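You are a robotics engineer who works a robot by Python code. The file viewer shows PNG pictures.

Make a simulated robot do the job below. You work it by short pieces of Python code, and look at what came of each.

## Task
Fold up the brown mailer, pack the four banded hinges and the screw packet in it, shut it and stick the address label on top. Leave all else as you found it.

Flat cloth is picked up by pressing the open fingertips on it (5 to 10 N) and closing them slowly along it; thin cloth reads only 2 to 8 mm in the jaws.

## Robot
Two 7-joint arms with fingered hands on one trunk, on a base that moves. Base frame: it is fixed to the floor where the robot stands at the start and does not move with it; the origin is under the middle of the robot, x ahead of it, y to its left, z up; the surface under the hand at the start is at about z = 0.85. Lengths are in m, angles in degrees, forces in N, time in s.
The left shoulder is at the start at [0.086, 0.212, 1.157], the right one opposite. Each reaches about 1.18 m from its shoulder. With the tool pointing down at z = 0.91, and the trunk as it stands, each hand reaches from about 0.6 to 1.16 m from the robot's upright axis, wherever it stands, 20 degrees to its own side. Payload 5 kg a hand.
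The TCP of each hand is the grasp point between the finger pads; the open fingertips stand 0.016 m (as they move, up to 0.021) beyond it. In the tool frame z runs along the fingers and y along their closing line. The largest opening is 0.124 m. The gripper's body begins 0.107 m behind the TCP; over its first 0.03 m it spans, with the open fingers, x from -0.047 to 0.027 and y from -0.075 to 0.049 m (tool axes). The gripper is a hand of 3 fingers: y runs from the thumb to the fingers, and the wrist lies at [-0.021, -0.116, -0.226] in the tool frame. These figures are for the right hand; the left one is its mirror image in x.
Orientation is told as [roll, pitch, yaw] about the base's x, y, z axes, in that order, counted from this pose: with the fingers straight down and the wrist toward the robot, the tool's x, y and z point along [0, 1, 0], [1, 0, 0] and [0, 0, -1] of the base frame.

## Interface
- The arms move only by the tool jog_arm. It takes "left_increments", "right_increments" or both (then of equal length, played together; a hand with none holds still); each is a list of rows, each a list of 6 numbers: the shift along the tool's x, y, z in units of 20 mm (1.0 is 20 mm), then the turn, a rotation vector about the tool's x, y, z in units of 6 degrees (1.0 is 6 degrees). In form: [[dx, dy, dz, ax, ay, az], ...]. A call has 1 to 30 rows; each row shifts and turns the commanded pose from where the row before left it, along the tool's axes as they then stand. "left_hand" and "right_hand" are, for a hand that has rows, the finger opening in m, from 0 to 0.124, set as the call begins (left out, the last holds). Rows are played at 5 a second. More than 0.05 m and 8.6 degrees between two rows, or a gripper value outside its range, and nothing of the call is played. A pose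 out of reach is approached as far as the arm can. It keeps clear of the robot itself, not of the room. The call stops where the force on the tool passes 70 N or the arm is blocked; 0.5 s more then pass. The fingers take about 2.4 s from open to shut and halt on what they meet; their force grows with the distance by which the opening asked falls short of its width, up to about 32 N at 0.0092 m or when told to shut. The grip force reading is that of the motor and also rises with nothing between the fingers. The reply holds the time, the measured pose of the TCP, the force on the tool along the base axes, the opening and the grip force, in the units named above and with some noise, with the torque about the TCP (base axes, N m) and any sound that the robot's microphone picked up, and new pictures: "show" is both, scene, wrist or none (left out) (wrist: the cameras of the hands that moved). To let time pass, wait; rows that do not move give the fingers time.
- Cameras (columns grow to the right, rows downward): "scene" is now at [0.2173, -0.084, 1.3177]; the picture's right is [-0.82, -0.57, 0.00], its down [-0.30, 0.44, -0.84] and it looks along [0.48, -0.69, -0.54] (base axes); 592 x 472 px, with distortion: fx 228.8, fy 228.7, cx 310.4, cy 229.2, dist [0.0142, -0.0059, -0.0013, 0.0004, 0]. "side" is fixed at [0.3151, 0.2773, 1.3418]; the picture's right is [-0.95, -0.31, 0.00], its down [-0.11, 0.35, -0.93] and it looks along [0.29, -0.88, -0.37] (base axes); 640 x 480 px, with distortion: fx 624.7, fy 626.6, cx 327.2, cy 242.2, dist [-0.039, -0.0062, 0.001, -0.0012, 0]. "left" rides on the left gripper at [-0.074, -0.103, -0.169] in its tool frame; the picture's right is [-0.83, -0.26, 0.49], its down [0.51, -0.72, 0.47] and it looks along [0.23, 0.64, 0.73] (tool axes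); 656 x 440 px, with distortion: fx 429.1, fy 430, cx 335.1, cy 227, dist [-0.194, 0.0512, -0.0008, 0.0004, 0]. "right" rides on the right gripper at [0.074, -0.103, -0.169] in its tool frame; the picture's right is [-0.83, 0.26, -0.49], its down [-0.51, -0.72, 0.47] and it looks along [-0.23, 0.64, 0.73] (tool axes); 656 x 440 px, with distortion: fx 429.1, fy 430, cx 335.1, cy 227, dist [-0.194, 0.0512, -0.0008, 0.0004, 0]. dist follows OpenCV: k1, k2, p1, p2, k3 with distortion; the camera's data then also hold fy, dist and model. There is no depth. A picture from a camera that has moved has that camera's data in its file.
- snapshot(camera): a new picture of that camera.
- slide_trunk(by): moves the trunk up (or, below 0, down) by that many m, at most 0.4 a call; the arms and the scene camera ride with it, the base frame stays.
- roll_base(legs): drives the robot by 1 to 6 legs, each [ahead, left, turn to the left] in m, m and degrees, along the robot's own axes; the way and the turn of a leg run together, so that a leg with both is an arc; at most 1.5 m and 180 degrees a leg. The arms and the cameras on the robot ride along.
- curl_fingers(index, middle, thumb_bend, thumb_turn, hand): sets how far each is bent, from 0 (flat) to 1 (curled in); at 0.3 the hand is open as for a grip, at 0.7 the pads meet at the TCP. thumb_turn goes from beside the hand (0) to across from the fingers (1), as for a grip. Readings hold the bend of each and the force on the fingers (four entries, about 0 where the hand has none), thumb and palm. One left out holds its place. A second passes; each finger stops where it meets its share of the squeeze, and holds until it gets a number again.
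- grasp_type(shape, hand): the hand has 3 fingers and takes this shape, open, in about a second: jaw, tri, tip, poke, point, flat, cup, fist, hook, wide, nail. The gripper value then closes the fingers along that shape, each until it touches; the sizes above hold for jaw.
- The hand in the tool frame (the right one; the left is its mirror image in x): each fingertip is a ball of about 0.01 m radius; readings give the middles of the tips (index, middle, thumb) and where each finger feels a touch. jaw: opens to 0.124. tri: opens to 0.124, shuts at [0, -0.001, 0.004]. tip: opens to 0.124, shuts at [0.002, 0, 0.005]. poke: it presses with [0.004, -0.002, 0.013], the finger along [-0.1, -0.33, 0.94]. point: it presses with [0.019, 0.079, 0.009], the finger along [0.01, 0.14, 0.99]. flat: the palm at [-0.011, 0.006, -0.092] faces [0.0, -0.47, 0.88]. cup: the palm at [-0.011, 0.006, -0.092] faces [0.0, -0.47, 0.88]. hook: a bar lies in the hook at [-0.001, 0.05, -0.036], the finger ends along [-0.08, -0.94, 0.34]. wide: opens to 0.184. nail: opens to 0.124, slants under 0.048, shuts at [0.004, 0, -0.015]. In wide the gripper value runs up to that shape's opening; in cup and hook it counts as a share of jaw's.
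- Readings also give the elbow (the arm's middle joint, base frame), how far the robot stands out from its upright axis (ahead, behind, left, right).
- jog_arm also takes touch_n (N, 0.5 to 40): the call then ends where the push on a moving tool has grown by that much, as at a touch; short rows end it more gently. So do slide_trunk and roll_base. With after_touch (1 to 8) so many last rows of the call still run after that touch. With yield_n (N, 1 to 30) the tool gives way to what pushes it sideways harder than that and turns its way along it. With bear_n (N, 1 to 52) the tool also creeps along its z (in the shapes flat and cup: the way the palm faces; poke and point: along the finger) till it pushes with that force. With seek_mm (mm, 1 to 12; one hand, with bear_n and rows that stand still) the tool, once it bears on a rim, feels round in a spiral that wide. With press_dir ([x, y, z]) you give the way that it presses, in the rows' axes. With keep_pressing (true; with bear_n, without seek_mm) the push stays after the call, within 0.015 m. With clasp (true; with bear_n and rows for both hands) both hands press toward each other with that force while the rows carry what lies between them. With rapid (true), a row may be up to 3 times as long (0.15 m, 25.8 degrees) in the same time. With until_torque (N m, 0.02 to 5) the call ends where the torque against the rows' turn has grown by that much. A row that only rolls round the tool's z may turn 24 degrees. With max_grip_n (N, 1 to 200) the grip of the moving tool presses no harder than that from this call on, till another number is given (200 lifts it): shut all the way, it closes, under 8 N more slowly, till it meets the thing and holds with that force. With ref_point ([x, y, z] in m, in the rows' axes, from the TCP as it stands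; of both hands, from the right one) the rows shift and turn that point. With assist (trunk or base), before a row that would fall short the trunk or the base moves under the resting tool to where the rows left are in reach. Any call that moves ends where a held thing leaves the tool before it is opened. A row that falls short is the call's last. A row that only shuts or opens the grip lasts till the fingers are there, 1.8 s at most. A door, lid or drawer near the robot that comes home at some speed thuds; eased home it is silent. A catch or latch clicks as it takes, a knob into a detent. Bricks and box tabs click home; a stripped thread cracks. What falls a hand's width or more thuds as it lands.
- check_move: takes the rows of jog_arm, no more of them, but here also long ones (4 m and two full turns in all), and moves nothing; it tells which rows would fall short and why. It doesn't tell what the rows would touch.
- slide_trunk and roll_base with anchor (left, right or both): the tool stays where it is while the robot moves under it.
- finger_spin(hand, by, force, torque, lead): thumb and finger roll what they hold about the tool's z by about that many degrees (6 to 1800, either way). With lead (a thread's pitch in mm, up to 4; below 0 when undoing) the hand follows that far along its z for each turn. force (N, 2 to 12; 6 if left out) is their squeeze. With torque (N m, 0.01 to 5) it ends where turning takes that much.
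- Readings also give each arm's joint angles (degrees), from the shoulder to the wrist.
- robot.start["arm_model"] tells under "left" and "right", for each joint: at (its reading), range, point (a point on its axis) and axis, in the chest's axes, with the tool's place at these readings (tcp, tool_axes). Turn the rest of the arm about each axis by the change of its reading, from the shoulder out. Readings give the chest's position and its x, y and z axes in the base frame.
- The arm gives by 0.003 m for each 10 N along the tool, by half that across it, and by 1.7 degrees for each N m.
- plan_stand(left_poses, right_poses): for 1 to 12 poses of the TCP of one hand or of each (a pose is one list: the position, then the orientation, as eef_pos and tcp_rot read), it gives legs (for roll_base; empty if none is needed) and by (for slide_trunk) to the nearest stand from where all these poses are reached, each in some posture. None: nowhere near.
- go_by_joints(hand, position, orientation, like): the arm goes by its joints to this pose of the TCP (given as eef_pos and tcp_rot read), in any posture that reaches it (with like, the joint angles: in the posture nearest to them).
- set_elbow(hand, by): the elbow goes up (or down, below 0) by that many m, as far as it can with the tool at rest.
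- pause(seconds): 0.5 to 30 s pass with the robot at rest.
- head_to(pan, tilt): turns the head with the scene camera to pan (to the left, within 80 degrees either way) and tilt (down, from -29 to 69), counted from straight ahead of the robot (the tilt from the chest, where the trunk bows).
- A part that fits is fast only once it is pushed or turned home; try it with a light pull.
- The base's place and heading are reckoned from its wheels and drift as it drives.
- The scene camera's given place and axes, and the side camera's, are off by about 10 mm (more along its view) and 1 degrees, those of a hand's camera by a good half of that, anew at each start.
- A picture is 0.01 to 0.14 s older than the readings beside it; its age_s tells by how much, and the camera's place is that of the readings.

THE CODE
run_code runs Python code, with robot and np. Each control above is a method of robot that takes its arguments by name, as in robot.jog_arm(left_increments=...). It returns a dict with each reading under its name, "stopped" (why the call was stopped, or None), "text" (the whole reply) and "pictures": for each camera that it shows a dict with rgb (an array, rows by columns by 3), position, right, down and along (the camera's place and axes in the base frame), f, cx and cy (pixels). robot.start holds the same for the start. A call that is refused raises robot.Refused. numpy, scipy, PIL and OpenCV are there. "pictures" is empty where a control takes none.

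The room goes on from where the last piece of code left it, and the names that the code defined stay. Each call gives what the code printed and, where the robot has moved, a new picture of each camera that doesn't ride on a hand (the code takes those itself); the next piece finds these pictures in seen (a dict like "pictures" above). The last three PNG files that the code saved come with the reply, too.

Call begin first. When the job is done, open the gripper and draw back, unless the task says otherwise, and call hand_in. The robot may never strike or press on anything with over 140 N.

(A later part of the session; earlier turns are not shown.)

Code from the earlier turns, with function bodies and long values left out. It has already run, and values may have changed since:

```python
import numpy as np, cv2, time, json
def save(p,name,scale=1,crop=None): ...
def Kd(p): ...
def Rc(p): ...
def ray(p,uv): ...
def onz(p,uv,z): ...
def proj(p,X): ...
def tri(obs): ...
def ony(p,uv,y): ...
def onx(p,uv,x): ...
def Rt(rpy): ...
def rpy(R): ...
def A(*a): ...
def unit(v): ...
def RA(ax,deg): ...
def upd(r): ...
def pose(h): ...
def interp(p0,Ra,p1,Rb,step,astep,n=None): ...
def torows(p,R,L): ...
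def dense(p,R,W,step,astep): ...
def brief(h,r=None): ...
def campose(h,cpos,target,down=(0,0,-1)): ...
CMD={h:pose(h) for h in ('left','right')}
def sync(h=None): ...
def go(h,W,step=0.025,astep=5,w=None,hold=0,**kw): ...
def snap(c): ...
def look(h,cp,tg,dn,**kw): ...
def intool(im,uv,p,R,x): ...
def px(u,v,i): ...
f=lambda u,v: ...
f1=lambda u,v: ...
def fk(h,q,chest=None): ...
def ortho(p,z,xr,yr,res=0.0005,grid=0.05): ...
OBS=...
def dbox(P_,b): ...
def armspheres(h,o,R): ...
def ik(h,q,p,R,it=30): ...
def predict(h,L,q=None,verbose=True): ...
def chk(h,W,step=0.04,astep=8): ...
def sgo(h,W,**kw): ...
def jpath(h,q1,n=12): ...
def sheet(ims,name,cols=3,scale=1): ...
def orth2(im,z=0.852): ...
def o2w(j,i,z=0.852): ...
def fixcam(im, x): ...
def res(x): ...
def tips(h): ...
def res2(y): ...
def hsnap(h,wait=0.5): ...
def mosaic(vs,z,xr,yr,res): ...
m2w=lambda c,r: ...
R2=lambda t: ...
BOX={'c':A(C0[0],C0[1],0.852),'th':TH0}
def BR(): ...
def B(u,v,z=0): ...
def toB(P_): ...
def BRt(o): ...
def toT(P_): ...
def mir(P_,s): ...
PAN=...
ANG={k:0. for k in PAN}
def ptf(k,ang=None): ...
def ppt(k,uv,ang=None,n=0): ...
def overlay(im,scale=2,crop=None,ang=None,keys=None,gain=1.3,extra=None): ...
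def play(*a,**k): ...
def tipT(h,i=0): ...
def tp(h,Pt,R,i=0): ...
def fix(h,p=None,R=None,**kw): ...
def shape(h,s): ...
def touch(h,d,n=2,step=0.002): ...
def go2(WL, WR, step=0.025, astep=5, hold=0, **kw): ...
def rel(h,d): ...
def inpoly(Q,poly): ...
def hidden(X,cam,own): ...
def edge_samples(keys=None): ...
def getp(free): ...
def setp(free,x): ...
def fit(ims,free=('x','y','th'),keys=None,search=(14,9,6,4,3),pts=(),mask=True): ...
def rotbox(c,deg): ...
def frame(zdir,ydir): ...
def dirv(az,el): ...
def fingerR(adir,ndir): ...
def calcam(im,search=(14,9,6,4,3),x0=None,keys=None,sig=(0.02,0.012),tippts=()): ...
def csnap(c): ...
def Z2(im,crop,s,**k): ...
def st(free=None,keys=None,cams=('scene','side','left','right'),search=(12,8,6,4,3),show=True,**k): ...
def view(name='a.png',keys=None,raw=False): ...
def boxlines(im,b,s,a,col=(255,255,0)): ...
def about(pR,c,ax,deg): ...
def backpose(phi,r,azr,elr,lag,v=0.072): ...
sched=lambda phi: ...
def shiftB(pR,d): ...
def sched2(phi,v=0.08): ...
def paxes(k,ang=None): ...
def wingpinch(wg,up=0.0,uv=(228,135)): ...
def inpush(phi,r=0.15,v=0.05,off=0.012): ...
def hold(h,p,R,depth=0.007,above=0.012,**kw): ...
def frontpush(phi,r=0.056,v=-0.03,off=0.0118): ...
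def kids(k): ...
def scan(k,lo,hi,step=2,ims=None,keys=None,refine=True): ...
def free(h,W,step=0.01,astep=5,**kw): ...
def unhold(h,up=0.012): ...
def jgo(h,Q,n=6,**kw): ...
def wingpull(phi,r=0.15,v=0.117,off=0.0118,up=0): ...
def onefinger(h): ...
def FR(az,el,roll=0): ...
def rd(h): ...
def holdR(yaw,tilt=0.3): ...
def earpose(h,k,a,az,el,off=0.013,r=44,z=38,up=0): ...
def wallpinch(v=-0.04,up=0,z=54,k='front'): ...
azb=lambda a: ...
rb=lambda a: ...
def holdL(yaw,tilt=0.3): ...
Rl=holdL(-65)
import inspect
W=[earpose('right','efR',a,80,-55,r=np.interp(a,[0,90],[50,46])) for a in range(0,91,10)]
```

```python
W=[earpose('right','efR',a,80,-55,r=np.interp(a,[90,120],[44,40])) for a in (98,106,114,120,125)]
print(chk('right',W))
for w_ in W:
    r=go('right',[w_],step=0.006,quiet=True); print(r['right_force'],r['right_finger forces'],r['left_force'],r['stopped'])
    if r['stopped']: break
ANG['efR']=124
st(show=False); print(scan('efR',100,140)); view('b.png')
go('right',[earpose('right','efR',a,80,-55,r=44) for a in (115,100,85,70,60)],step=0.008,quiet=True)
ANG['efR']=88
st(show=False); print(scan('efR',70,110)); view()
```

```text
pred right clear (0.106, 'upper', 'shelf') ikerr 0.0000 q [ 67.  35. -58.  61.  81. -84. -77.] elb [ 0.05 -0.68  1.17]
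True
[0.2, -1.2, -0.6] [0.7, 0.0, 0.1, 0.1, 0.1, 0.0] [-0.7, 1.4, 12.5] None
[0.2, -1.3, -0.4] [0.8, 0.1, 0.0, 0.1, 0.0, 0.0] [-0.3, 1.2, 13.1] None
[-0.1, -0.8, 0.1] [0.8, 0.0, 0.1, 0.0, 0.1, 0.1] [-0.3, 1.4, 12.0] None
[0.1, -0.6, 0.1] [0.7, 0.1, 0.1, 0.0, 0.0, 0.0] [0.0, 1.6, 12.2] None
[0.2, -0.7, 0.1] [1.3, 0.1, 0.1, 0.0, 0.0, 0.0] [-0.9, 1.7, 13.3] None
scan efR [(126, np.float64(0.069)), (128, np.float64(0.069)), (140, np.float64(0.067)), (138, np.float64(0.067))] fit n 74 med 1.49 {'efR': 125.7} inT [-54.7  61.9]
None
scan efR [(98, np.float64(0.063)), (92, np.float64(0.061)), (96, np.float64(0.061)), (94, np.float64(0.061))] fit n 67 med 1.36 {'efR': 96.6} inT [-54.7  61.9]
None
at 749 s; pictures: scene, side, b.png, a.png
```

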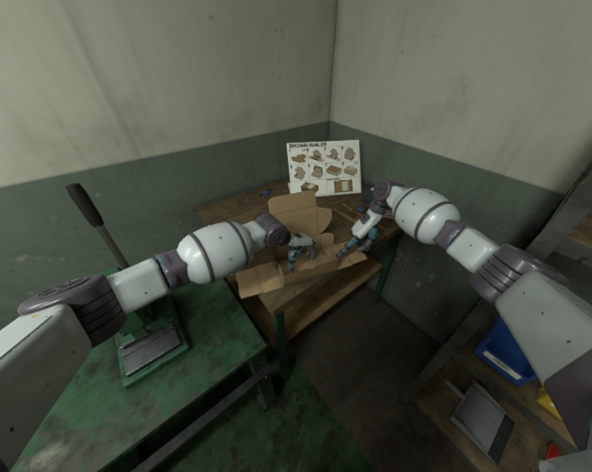

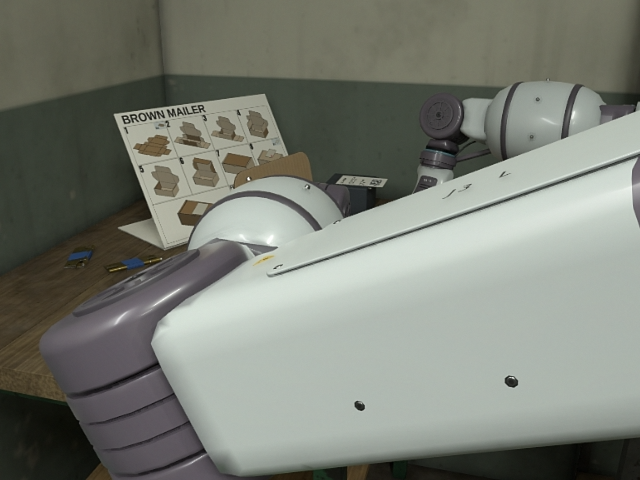

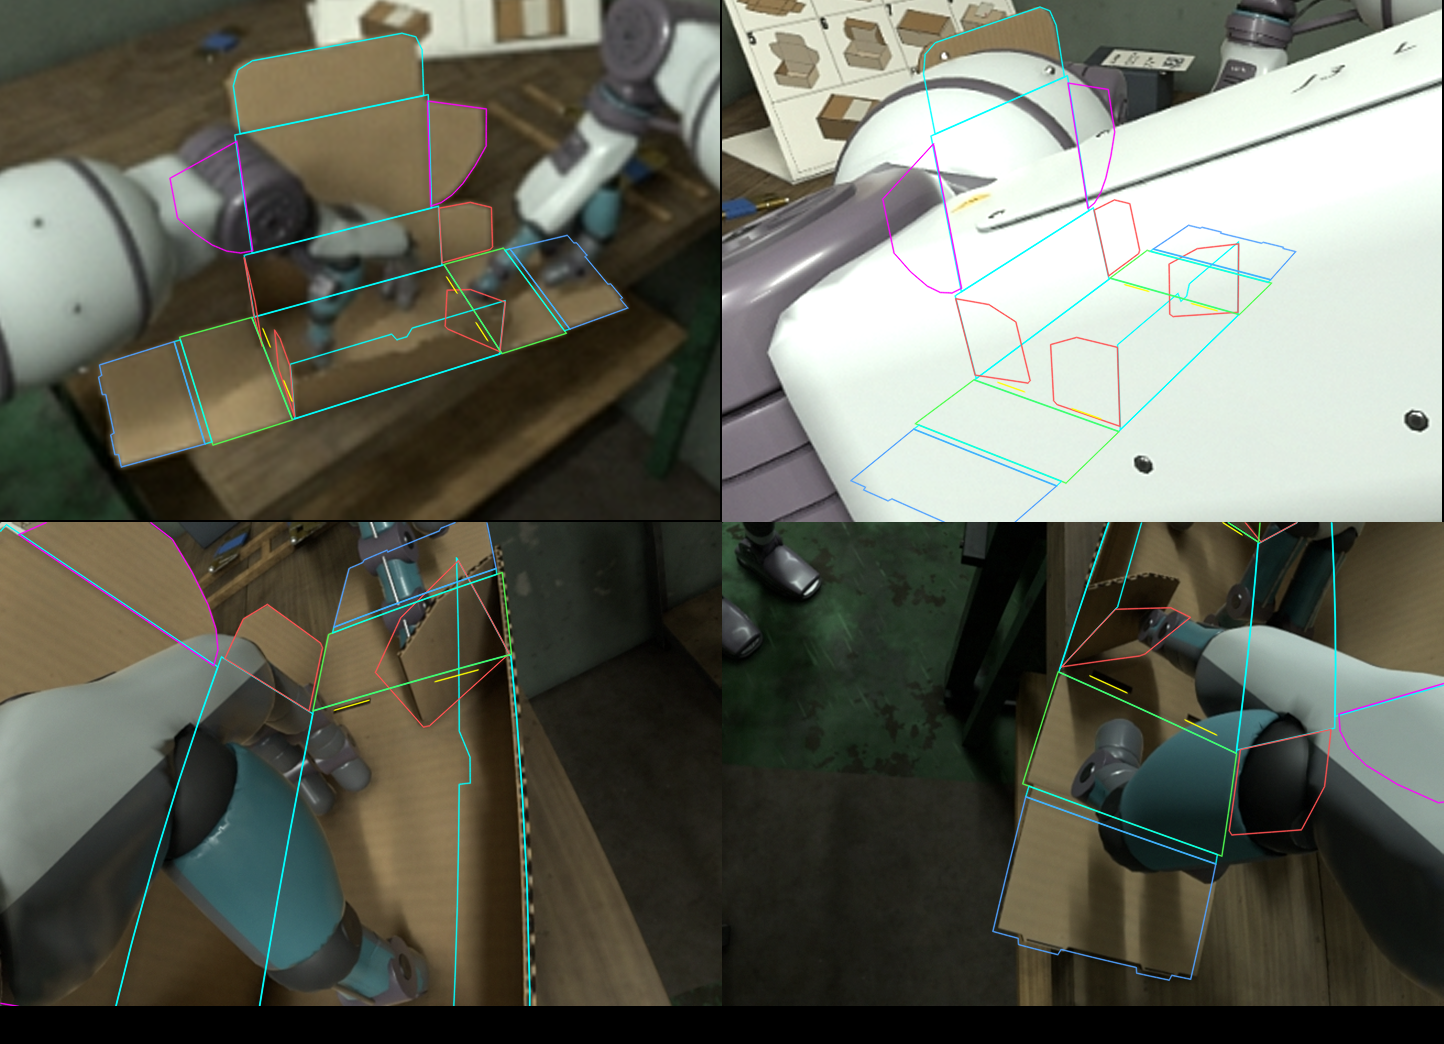

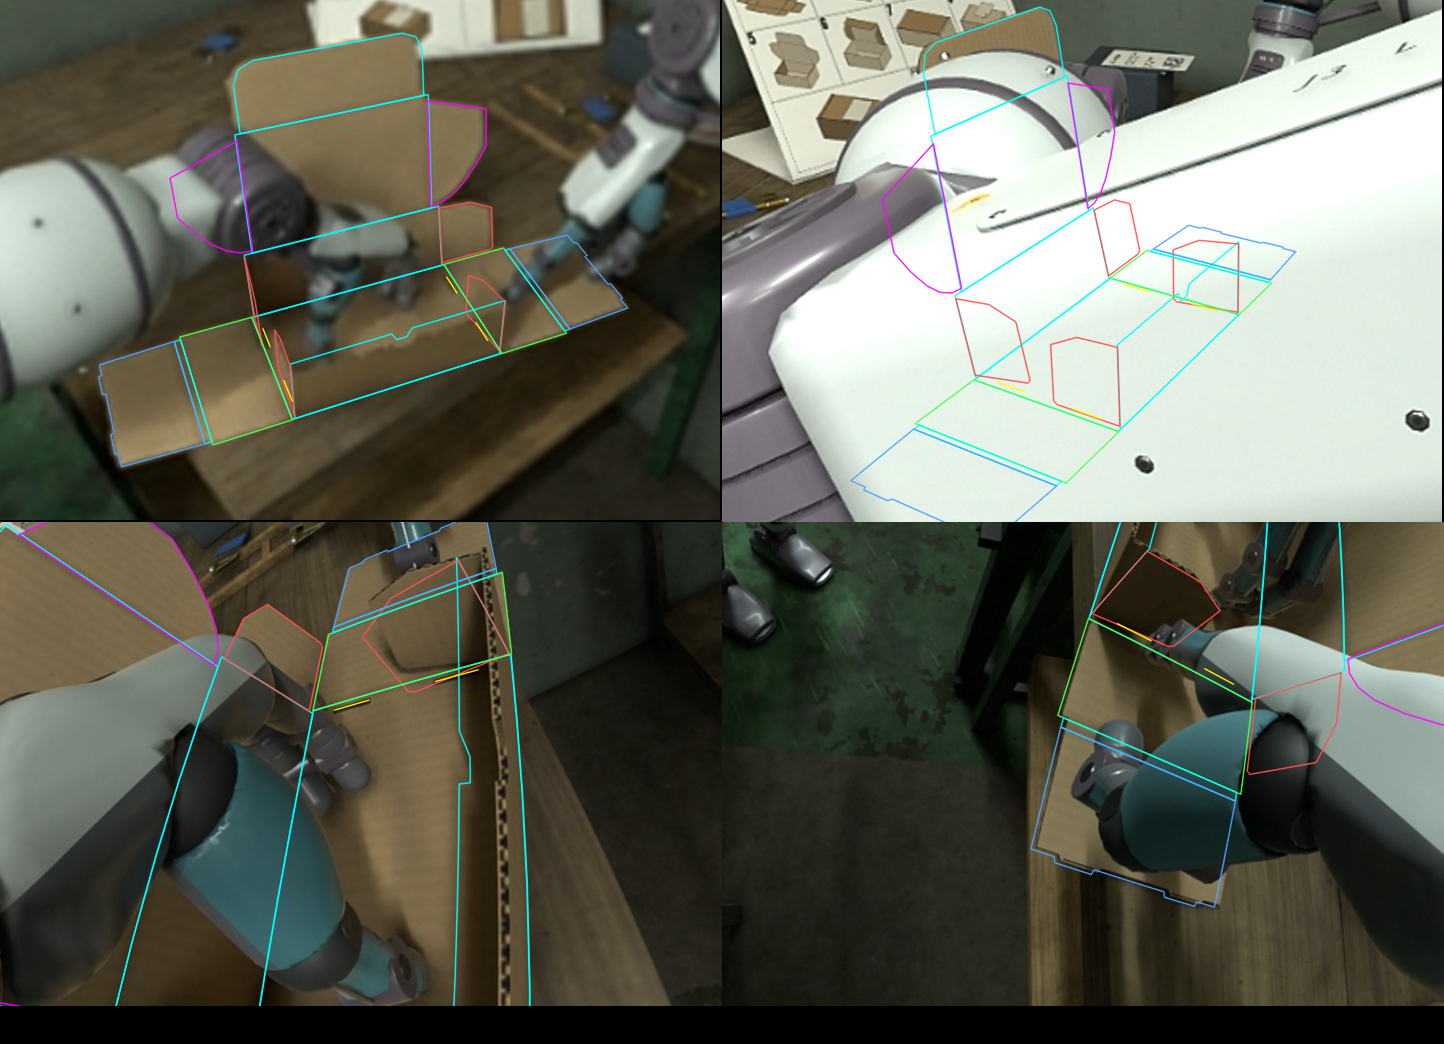

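```python
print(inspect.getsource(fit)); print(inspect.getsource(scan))
ANG['front']=80; ANG['efR']=88
fit(list(IM.values()),free=['front','efR'],keys=['front','efR'],search=(12,8,6,4,3))
view()
```

```text
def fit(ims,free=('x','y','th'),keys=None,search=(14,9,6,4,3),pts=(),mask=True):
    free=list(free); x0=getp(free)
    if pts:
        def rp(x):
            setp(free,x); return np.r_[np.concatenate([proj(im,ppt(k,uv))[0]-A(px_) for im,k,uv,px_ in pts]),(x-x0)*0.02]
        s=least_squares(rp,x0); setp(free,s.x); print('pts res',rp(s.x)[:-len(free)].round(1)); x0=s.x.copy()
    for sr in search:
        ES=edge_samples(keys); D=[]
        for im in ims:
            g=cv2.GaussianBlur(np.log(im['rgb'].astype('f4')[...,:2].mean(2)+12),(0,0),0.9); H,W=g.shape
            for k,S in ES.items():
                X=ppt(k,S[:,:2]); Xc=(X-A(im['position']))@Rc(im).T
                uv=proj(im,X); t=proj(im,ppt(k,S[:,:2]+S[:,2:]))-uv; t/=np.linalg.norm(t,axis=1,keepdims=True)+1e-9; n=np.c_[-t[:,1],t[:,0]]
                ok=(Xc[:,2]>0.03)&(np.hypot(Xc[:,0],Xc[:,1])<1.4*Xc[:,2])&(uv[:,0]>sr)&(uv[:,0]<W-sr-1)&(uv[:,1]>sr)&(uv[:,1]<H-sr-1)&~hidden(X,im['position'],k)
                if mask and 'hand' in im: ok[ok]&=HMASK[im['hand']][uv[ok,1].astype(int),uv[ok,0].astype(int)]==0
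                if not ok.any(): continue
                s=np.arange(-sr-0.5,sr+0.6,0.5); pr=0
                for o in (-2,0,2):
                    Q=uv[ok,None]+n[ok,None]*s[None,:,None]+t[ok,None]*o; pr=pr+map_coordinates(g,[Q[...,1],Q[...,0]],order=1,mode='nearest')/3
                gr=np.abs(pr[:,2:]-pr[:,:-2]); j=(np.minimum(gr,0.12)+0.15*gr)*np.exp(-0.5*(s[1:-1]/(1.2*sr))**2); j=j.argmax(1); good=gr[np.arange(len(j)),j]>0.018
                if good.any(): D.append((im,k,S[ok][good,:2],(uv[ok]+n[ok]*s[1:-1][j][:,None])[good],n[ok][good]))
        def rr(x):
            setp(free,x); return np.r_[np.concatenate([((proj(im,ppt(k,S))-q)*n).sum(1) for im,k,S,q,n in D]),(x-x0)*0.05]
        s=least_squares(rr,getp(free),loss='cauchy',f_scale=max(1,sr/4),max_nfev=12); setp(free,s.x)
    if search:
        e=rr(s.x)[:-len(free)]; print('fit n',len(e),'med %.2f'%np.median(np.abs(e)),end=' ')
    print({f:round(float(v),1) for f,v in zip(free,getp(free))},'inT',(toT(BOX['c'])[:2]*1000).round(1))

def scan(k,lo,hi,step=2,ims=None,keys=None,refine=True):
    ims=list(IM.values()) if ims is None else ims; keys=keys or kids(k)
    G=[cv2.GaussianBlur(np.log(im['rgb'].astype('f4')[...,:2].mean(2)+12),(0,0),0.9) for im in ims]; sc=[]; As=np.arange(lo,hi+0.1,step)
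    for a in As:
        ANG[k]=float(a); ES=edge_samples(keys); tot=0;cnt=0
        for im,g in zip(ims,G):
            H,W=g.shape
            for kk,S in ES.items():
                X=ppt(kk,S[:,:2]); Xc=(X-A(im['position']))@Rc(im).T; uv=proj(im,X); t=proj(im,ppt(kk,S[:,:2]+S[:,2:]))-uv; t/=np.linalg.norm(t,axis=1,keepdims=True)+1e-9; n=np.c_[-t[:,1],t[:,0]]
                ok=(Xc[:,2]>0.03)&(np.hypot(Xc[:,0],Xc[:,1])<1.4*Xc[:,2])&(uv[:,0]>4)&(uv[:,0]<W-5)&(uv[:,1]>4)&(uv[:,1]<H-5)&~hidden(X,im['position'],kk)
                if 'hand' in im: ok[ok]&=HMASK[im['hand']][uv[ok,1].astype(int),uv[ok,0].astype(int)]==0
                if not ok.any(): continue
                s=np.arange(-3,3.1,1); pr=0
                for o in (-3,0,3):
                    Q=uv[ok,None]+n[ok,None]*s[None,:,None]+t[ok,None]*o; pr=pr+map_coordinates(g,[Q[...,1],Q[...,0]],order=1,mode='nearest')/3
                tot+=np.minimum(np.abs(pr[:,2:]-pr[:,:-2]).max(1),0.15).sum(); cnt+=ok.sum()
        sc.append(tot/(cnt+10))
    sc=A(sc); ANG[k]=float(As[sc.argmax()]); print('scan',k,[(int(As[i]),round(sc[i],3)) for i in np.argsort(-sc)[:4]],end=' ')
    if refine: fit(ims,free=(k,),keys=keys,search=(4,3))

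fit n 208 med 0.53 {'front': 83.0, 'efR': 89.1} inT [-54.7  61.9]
at 749 s; pictures: a.png
```

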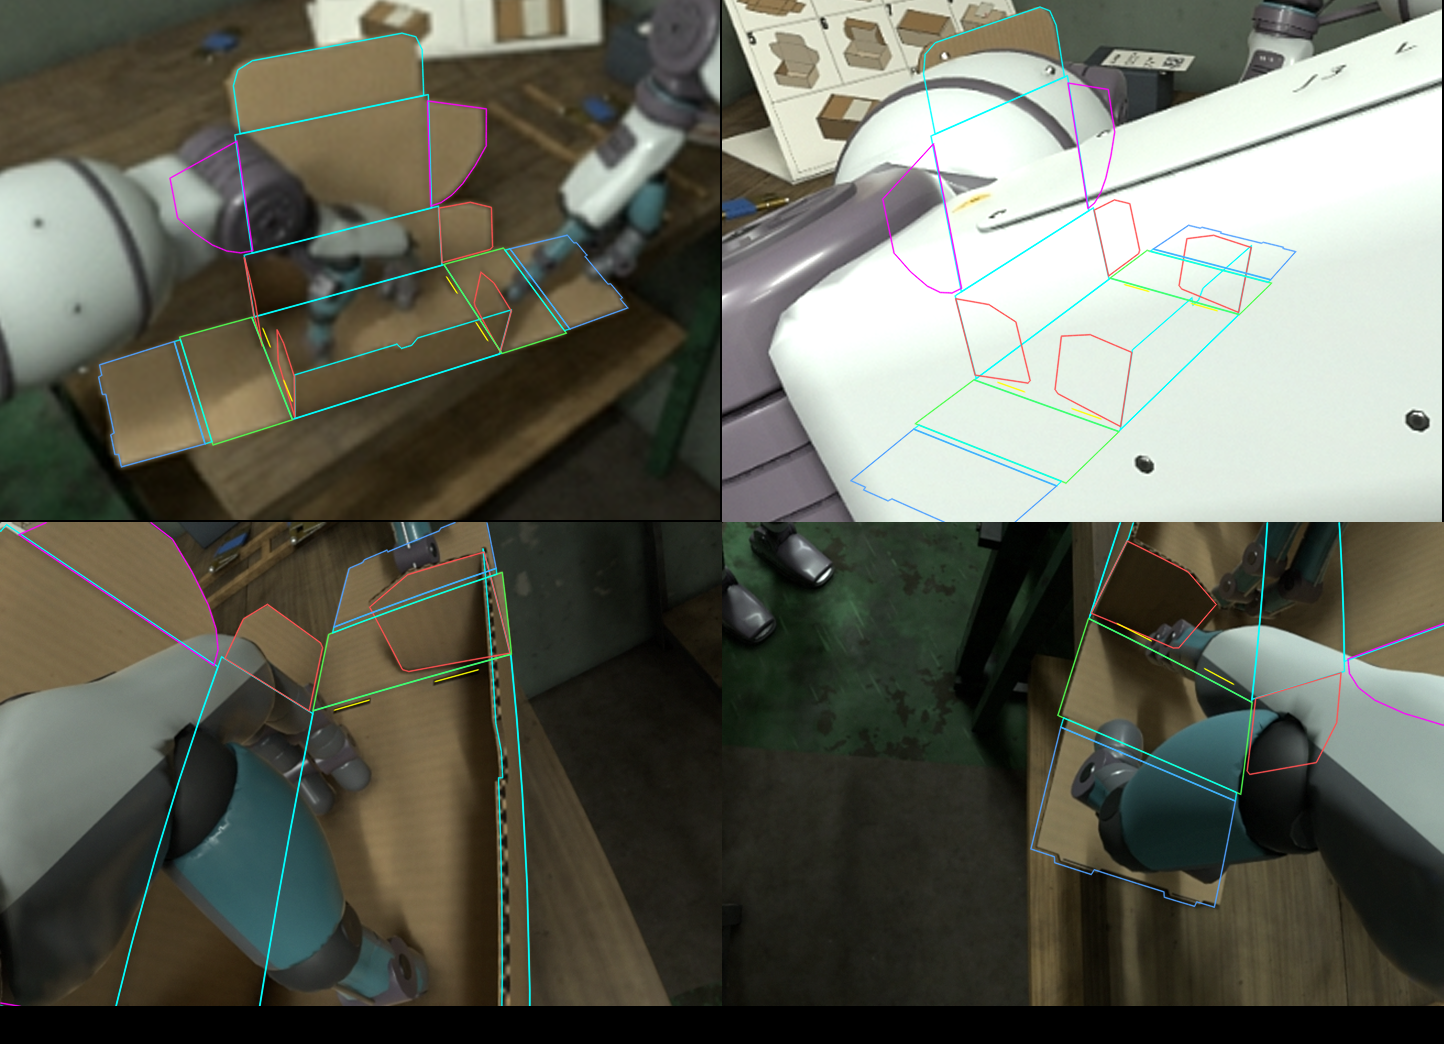

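```python
for az,el in ((90,-55),(80,-55),(70,-55),(58,-55),(80,-45),(70,-45)):
    p0=earpose('right','ebR',0,az,el,off=0.022,r=50)
    W=[shiftB(CMD['right'],(0,-0.04,0.0)),shiftB(p0,(-0.03,-0.04,0)),shiftB(p0,(0,-0.04,0)),p0]+[earpose('right','ebR',a,az,el,r=46) for a in (30,60,90,125)]
    print(az,el,chk('right',W))
```

```text
  pred right clear (0.079, 'fore', 'shelf') ikerr 0.0658 q [ 75.  20. -51.  34.  73. -89. -98.] elb [ 0.17 -0.61  1.2 ]
  CHECK right hand would fall short: row 4, 5, 6 (row 4: the arm is stretched; short by 0.027 m and 2.0 degrees; another posture of the arm reaches the last pose; with assist the robot looks for a place from which the rows are in reach)
right fingertips at the last pose, as now bent (base frame): [[0.568, -0.626, 0.903], [0.57, -0.743, 0.977], [0.542, -0.702, 0.927]]
90 -55 False
  pred right clear (0.079, 'fore', 'shelf') ikerr 0.0447 q [ 72.  26. -56.  45.  78. -85. -83.] elb [ 0.12 -0.64  1.19]
  CHECK right hand would fall short: row 4, 5 (row 4: the arm is stretched; short by 0.035 m and 0.0 degrees; another posture of the arm reaches the last pose; with assist the robot looks for a place from which the rows are in reach)
right fingertips at the last pose, as now bent (base frame): [[0.568, -0.626, 0.903], [0.55, -0.741, 0.977], [0.529, -0.697, 0.927]]
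80 -55 False
  pred right clear (0.079, 'fore', 'shelf') ikerr 0.0249 q [ 70.  31. -56.  55.  78. -82. -70.] elb [ 0.08 -0.66  1.18]
  CHECK right hand would fall short: row 4, 5 (row 4: the arm is stretched; short by 0.008 m and 1.0 degrees; another posture of the arm reaches the last pose; with assist the robot looks for a place from which the rows are in reach)
right fingertips at the last pose, as now bent (base frame): [[0.569, -0.626, 0.903], [0.531, -0.737, 0.977], [0.518, -0.689, 0.927]]
70 -55 False
  pred right clear (0.079, 'fore', 'shelf') ikerr 0.0002 q [ 66.  36. -56.  65.  77. -78. -53.] elb [ 0.04 -0.68  1.17]
58 -55 True
  pred right clear (0.079, 'fore', 'shelf') ikerr 0.0618 q [ 82.  28. -87.  37. 116. -75. -94.] elb [ 0.13 -0.66  1.24]
  CHECK right hand would fall short: row 3, 4, 5 (row 3: the arm is stretched; short by 0.015 m and 1.0 degrees; another posture of the arm reaches the last pose; with assist the robot looks for a place from which the rows are in reach)
right fingertips at the last pose, as now bent (base frame): [[0.568, -0.626, 0.904], [0.546, -0.752, 0.957], [0.528, -0.7, 0.913]]
80 -45 False
  pred right clear (0.079, 'fore', 'shelf') ikerr 0.0403 q [ 66.  31. -49.  51.  84. -81. -77.] elb [ 0.07 -0.66  1.16]
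  CHECK right hand would fall short: row 4, 5 (row 4: the arm is stretched; short by 0.023 m and 4.0 degrees; another posture of the arm reaches the last pose; with assist the robot looks for a place from which the rows are in reach)
right fingertips at the last pose, as now bent (base frame): [[0.569, -0.626, 0.903], [0.525, -0.746, 0.957], [0.517, -0.692, 0.913]]
70 -45 False
at 749 s; pictures: scene, side
```

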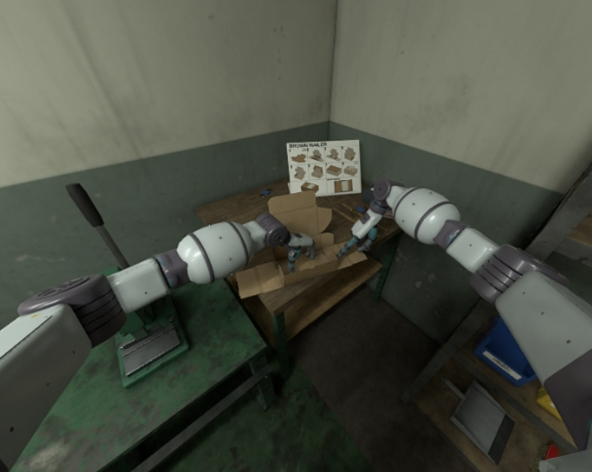

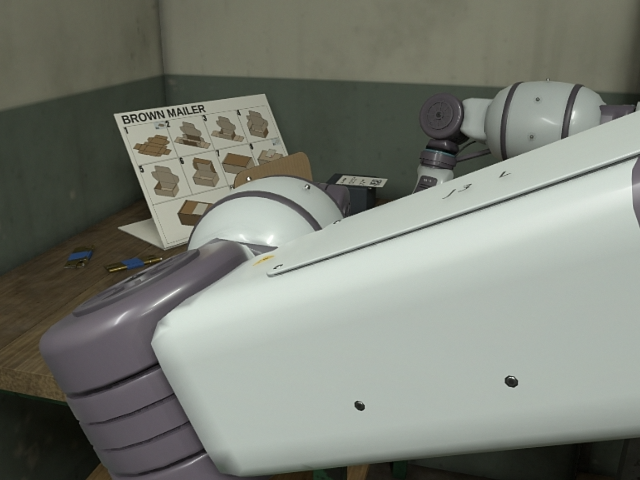

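```python
az,el=58,-55
p0=earpose('right','ebR',0,az,el,off=0.020,r=52)
W=[shiftB(CMD['right'],(0,-0.045,0.0)),shiftB(p0,(-0.04,-0.04,0)),shiftB(p0,(0,-0.04,0))]
sgo('right',W,step=0.015,hold=1,quiet=True); fix('right',*W[-1])
r=go('right',[p0],step=0.006,hold=1,quiet=True); brief('right')
print((toB(tips('right'))*1000).round())
st()
```

```text
pred right clear (0.078, 'fore', 'shelf') ikerr 0.0002 q [ 79.  20. -55.  16.  78. -77. -83.] elb [ 0.18 -0.62  1.24]
right pos [0.5373, -0.808, 0.89] rot [-0.1, 17.6, 44.3] F [0.0, -0.2, 0.6] w 0.0673 ff [0.0, 0.0, 0.0, 0.0, 0.0, 0.1] elb [0.1448, -0.6355, 1.2053] q [75.0, 24.1, -55.2, 32.0, 76.9, -77.4, -73.2] 
[[  97. -158.   31.]
 [  65. -267.  108.]
 [  50. -221.   58.]]
at 754 s; pictures: scene, side, a.png
```

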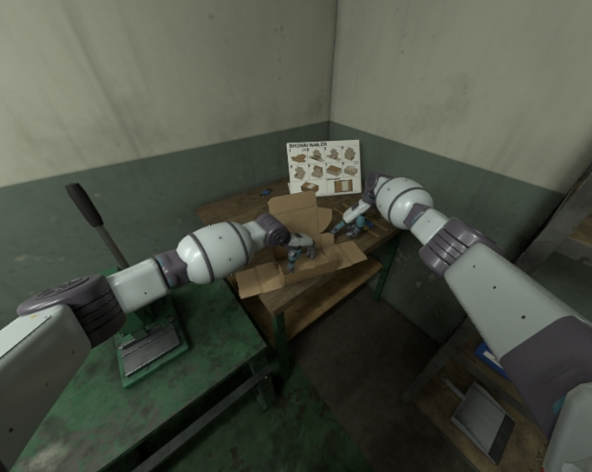

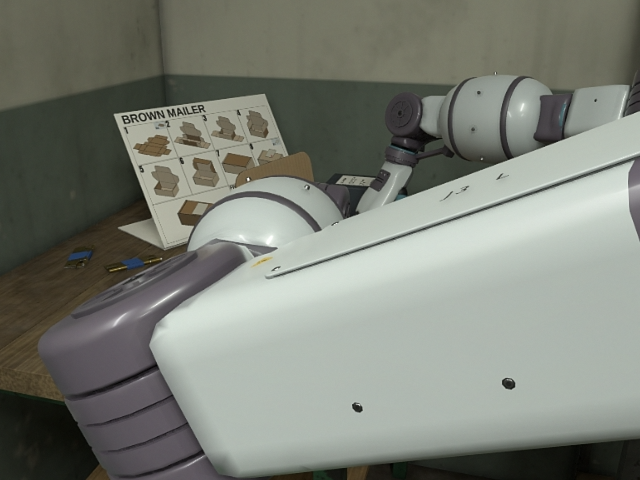

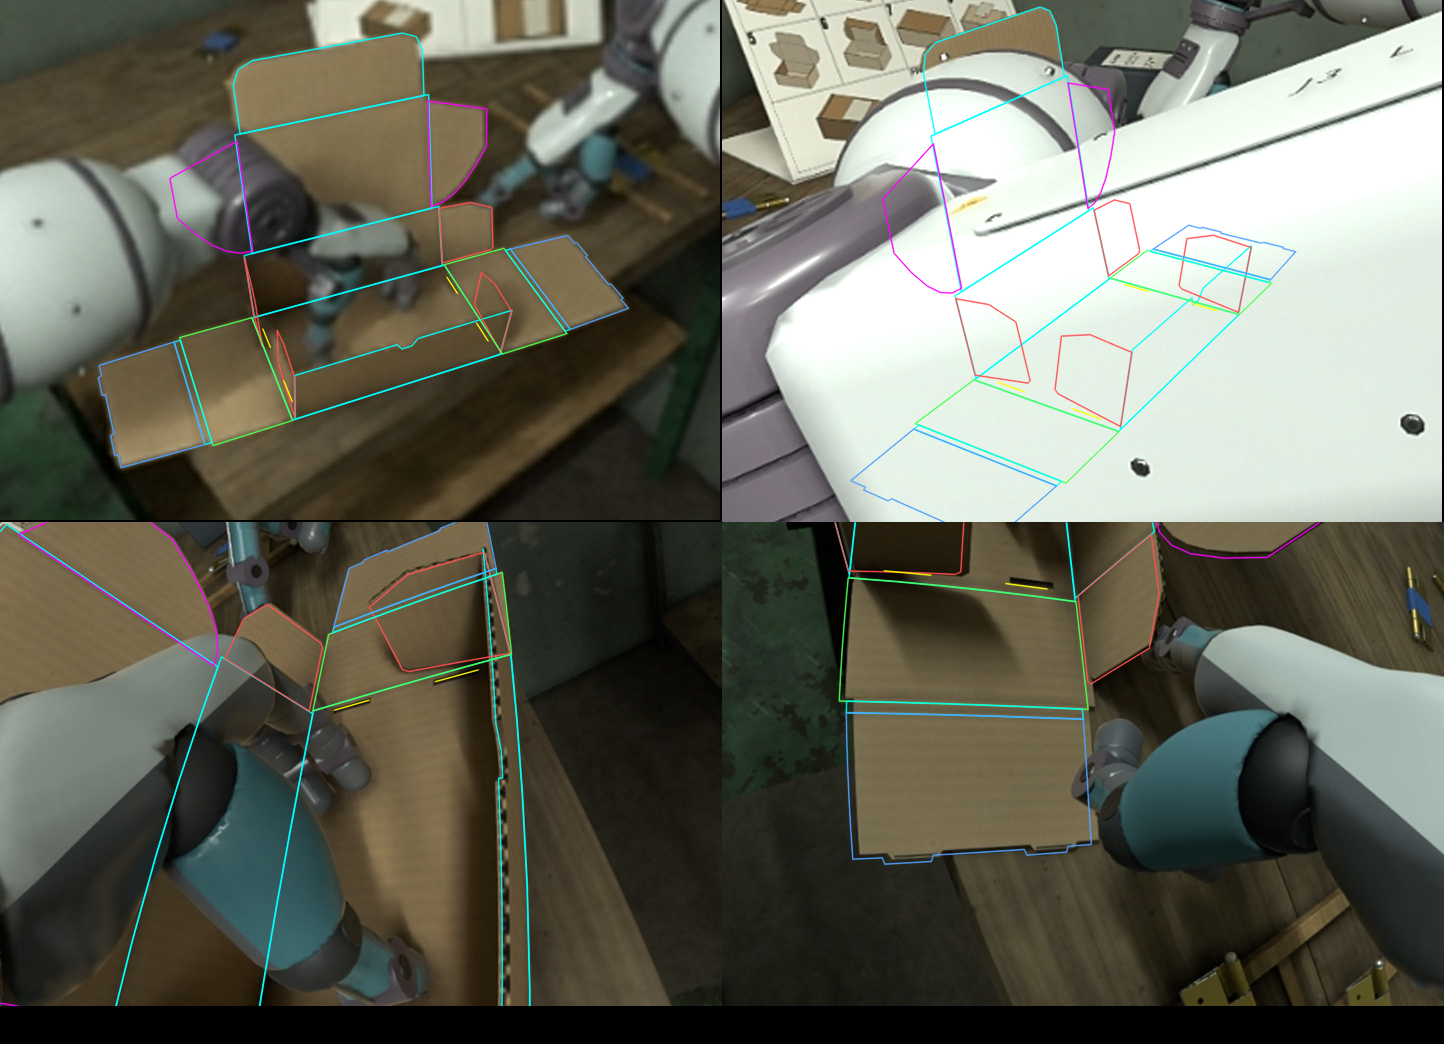

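```python
AZ=lambda a:np.interp(a,[0,40,90],[58,60,72])
W=[earpose('right','ebR',a,AZ(a),-55,r=np.interp(a,[0,30,90],[50,46,42])) for a in range(0,91,10)]
print(chk('right',W+[earpose('right','ebR',125,72,-55,r=40)]))
for w_ in W:
    r=go('right',[w_],step=0.008,quiet=True); print(r['right_force'],r['right_finger forces'],r['left_force'],r['stopped'])
    if r['stopped']: break
ANG['ebR']=90
st(['back','ebR'],['back','ebR','lid','wgR','tuck'])
print(toB(tips('right'))*1000)
```

```text
pred right clear (0.117, 'upper', 'shelf') ikerr 0.0001 q [ 71.  30. -56.  52.  78. -83. -73.] elb [ 0.1  -0.66  1.18]
True
[0.8, -0.2, 0.4] [0.3, 0.0, 0.1, 0.0, 0.0, 0.0] [-0.5, 0.8, 12.8] None
[0.6, -0.1, -0.5] [0.3, 0.0, 0.0, 0.0, 0.0, 0.0] [0.2, 0.9, 12.5] None
[0.2, -0.7, 0.3] [0.5, 0.1, 0.0, 0.0, 0.1, 0.0] [-0.5, 1.5, 12.7] None
[0.7, -0.8, 0.2] [0.7, 0.1, 0.0, 0.0, 0.0, 0.0] [-0.8, 1.4, 12.2] None
[1.0, -1.0, -0.1] [1.5, 0.0, 0.0, 0.0, 0.1, 0.0] [-0.8, 1.0, 12.4] None
[0.8, -0.9, -2.3] [1.4, 0.1, 0.1, 0.1, 0.0, 0.0] [-1.2, 1.3, 12.7] None
[-0.2, -1.2, -0.5] [0.6, 0.1, 0.1, 0.0, 0.1, 0.0] [0.2, 0.1, 12.8] None
[0.9, -0.8, -0.2] [1.4, 0.0, 0.0, 0.0, 0.0, 0.0] [0.1, 1.7, 12.7] None
[0.6, -2.3, -0.5] [2.5, 0.0, 0.0, 0.1, 0.0, 0.1] [0.1, 1.3, 12.9] None
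[-1.1, -0.2, 0.0] [1.3, 0.0, 0.0, 0.1, 0.0, 0.1] [0.0, 1.1, 13.2] None
fit n 235 med 0.51 {'back': 87.2, 'ebR': 79.7} inT [-54.7  61.9]
[[  28.1476 -127.2314   40.7397]
 [  33.5884 -233.7363  122.3207]
 [   7.906  -192.1798   72.6297]]
at 762 s; pictures: scene, side, a.png
```

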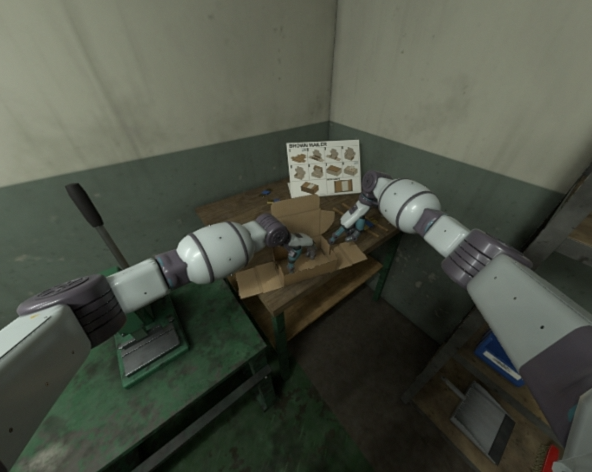

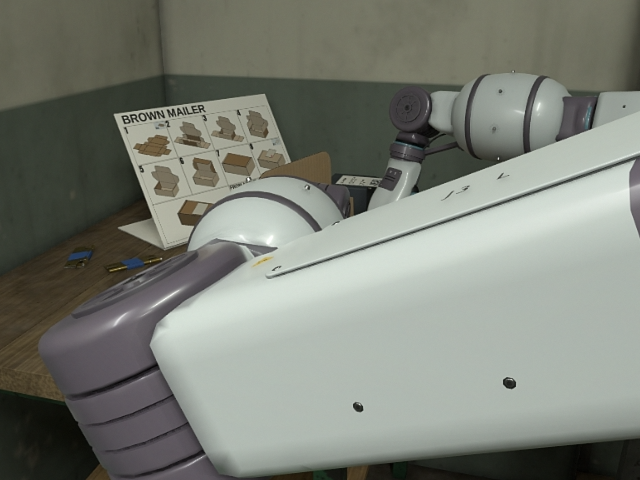

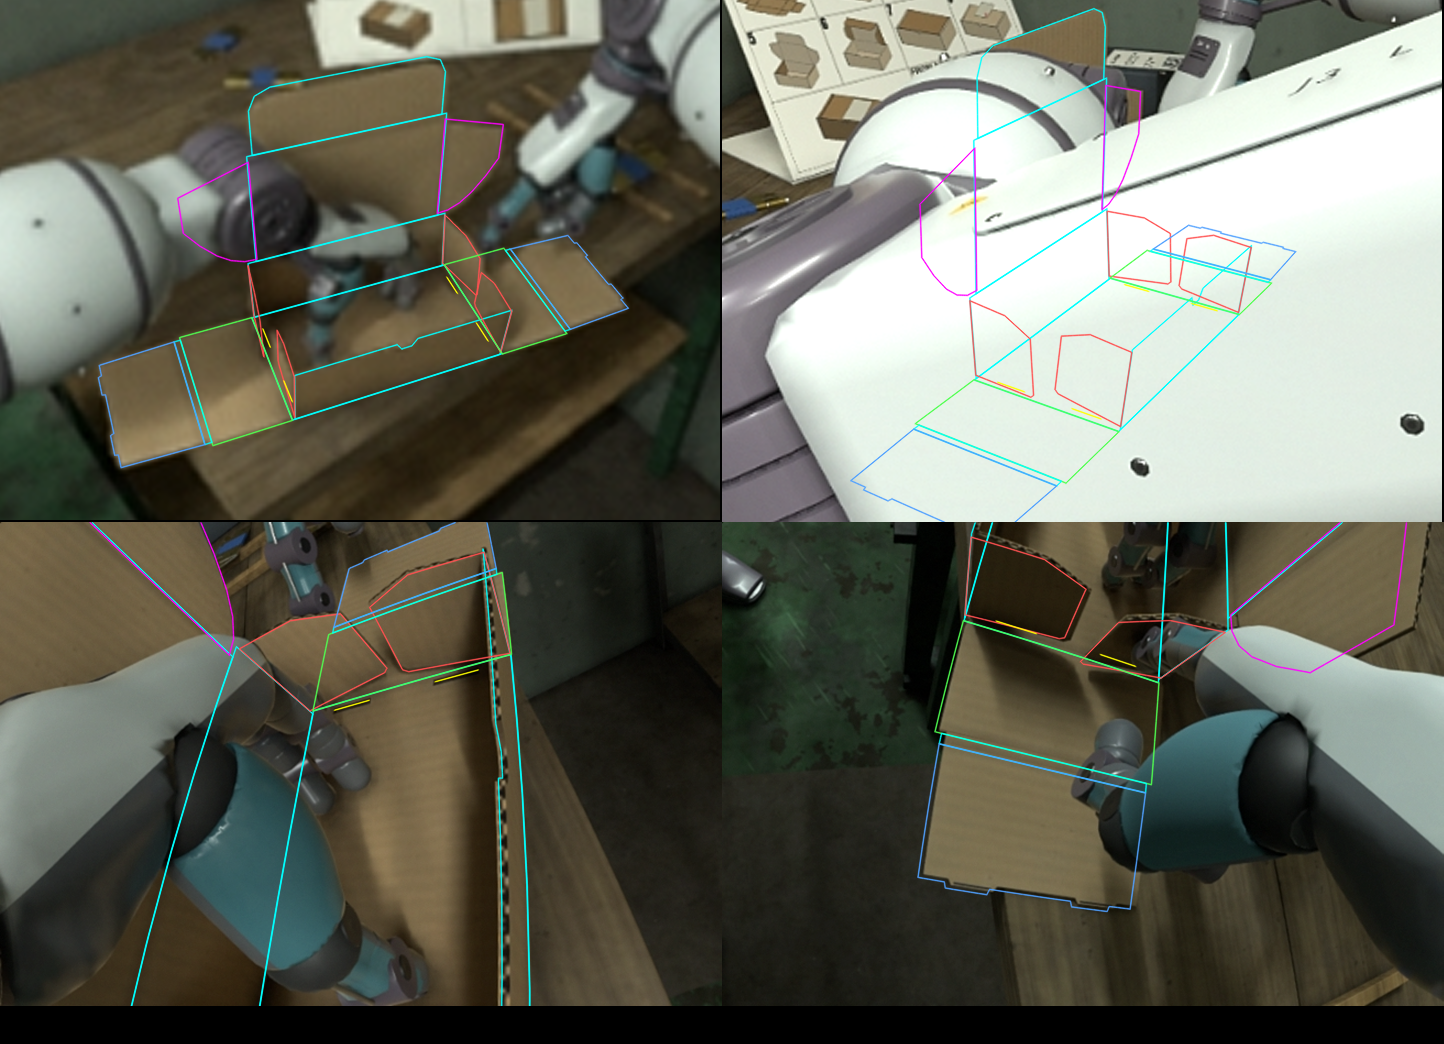

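```python
ANG['back']=84
W=[earpose('right','ebR',a,72,-55,r=44) for a in (95,103,111,118,124)]
for w_ in W:
    r=go('right',[w_],step=0.006,quiet=True); print(r['right_force'],r['right_finger forces'],r['left_force'],r['stopped'])
    if r['stopped']: break
ANG['ebR']=118; ANG['back']=78
st(show=False); scan('back',65,92,keys=['back','lid','wgR','tuck']); scan('ebR',95,135); view()
print(toB(tips('right'))*1000)
```

```text
[0.2, -0.7, -0.4] [0.8, 0.0, 0.0, 0.0, 0.0, 0.1] [-0.8, 1.7, 12.7] None
[0.5, -0.7, 0.4] [0.7, 0.0, 0.0, 0.1, 0.0, 0.1] [-0.1, 1.0, 11.9] None
[-1.5, -0.9, 0.1] [1.1, 0.0, 0.0, 0.0, 0.0, 0.0] [-0.6, 0.2, 12.0] None
[-1.4, -1.0, -0.5] [0.8, 0.0, 0.1, 0.0, 0.0, 0.0] [0.4, 1.3, 13.0] None
[0.3, -0.9, 0.2] [0.9, 0.0, 0.0, 0.1, 0.0, 0.0] [-0.8, 1.3, 12.2] None
scan back [(73, np.float64(0.1)), (75, np.float64(0.099)), (71, np.float64(0.09)), (77, np.float64(0.09))] fit n 171 med 0.57 {'back': 72.9} inT [-54.7  61.9]
scan ebR [(117, np.float64(0.079)), (113, np.float64(0.078)), (115, np.float64(0.078)), (119, np.float64(0.077))] fit n 45 med 0.56 {'ebR': 119.1} inT [-54.7  61.9]
[[  32.8526  -94.3818   43.1547]
 [  24.716  -207.5333  119.489 ]
 [  -0.8987 -166.0171   69.7294]]
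at 768 s; pictures: scene, side, a.png
```

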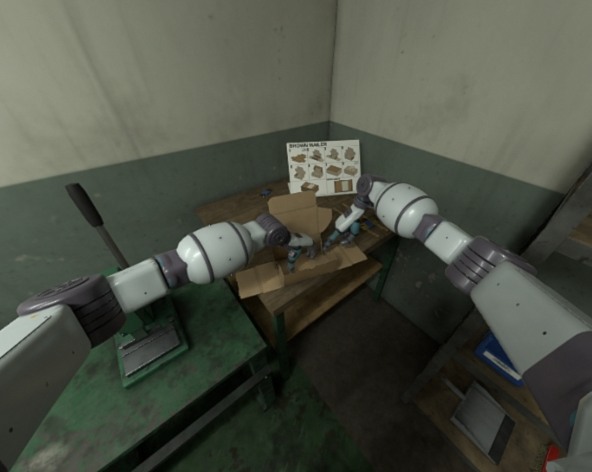

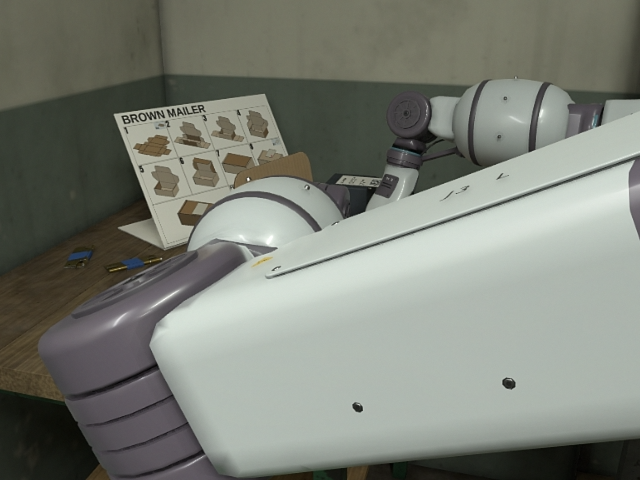

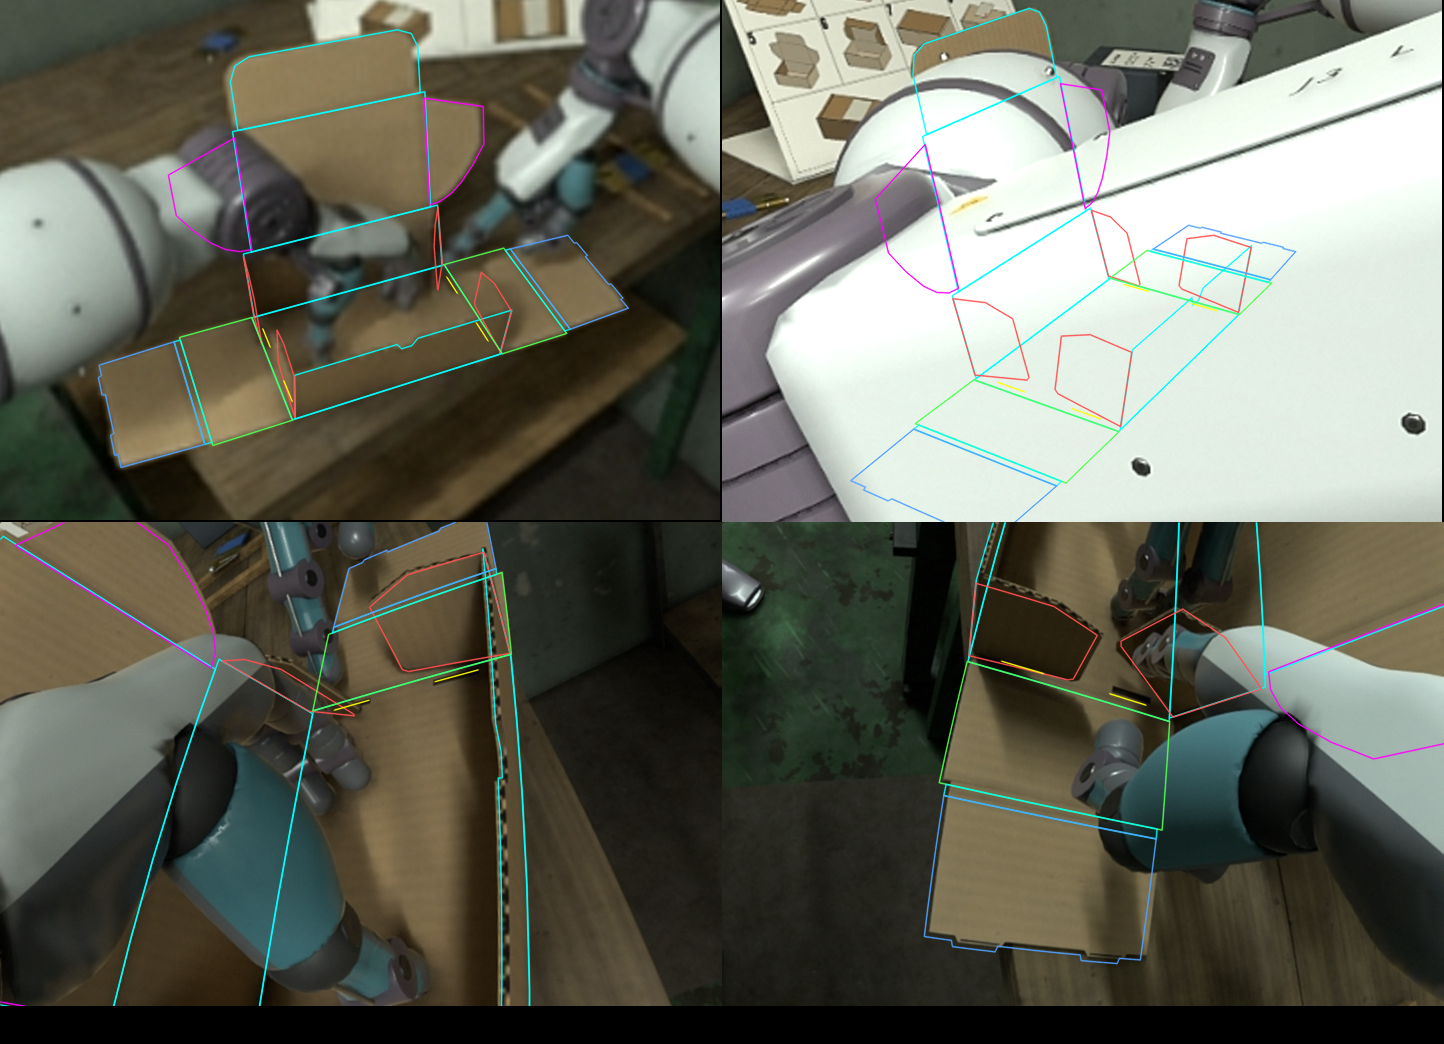

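```python
Q=paxes('ebR')
r=go('right',[rel('right',Q[:,2]*0.006)],step=0.003,hold=1,quiet=True); brief('right')
st(show=False); scan('back',65,92,keys=['back','lid','wgR','tuck']); scan('ebR',105,135)
ANG['back']=78
go('right',[earpose('right','ebR',a,72,-55,r=46) for a in (110,95,80,65)],step=0.008,hold=1,quiet=True)
st(show=False); scan('back',65,92,keys=['back','lid','wgR','tuck']); scan('ebR',70,110); view()
```

```text
right pos [0.5172, -0.7386, 0.8988] rot [0.0, 17.6, 58.1] F [-1.2, -0.5, -0.3] w 0.06 ff [0.5, 0.0, 0.0, 0.1, 0.0, 0.0] elb [0.0862, -0.6624, 1.1775] q [70.0, 30.3, -56.9, 53.4, 78.5, -81.9, -72.2] 
scan back [(73, np.float64(0.101)), (71, np.float64(0.1)), (75, np.float64(0.093)), (77, np.float64(0.086))] fit n 173 med 0.48 {'back': 72.3} inT [-54.7  61.9]
scan ebR [(113, np.float64(0.076)), (115, np.float64(0.075)), (117, np.float64(0.075)), (119, np.float64(0.074))] fit n 46 med 0.39 {'ebR': 116.5} inT [-54.7  61.9]
scan back [(73, np.float64(0.104)), (75, np.float64(0.095)), (71, np.float64(0.091)), (69, np.float64(0.084))] fit n 172 med 0.51 {'back': 73.1} inT [-54.7  61.9]
scan ebR [(94, np.float64(0.087)), (92, np.float64(0.084)), (96, np.float64(0.08)), (98, np.float64(0.079))] fit n 73 med 0.51 {'ebR': 93.6} inT [-54.7  61.9]
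at 775 s; pictures: scene, side, a.png
```

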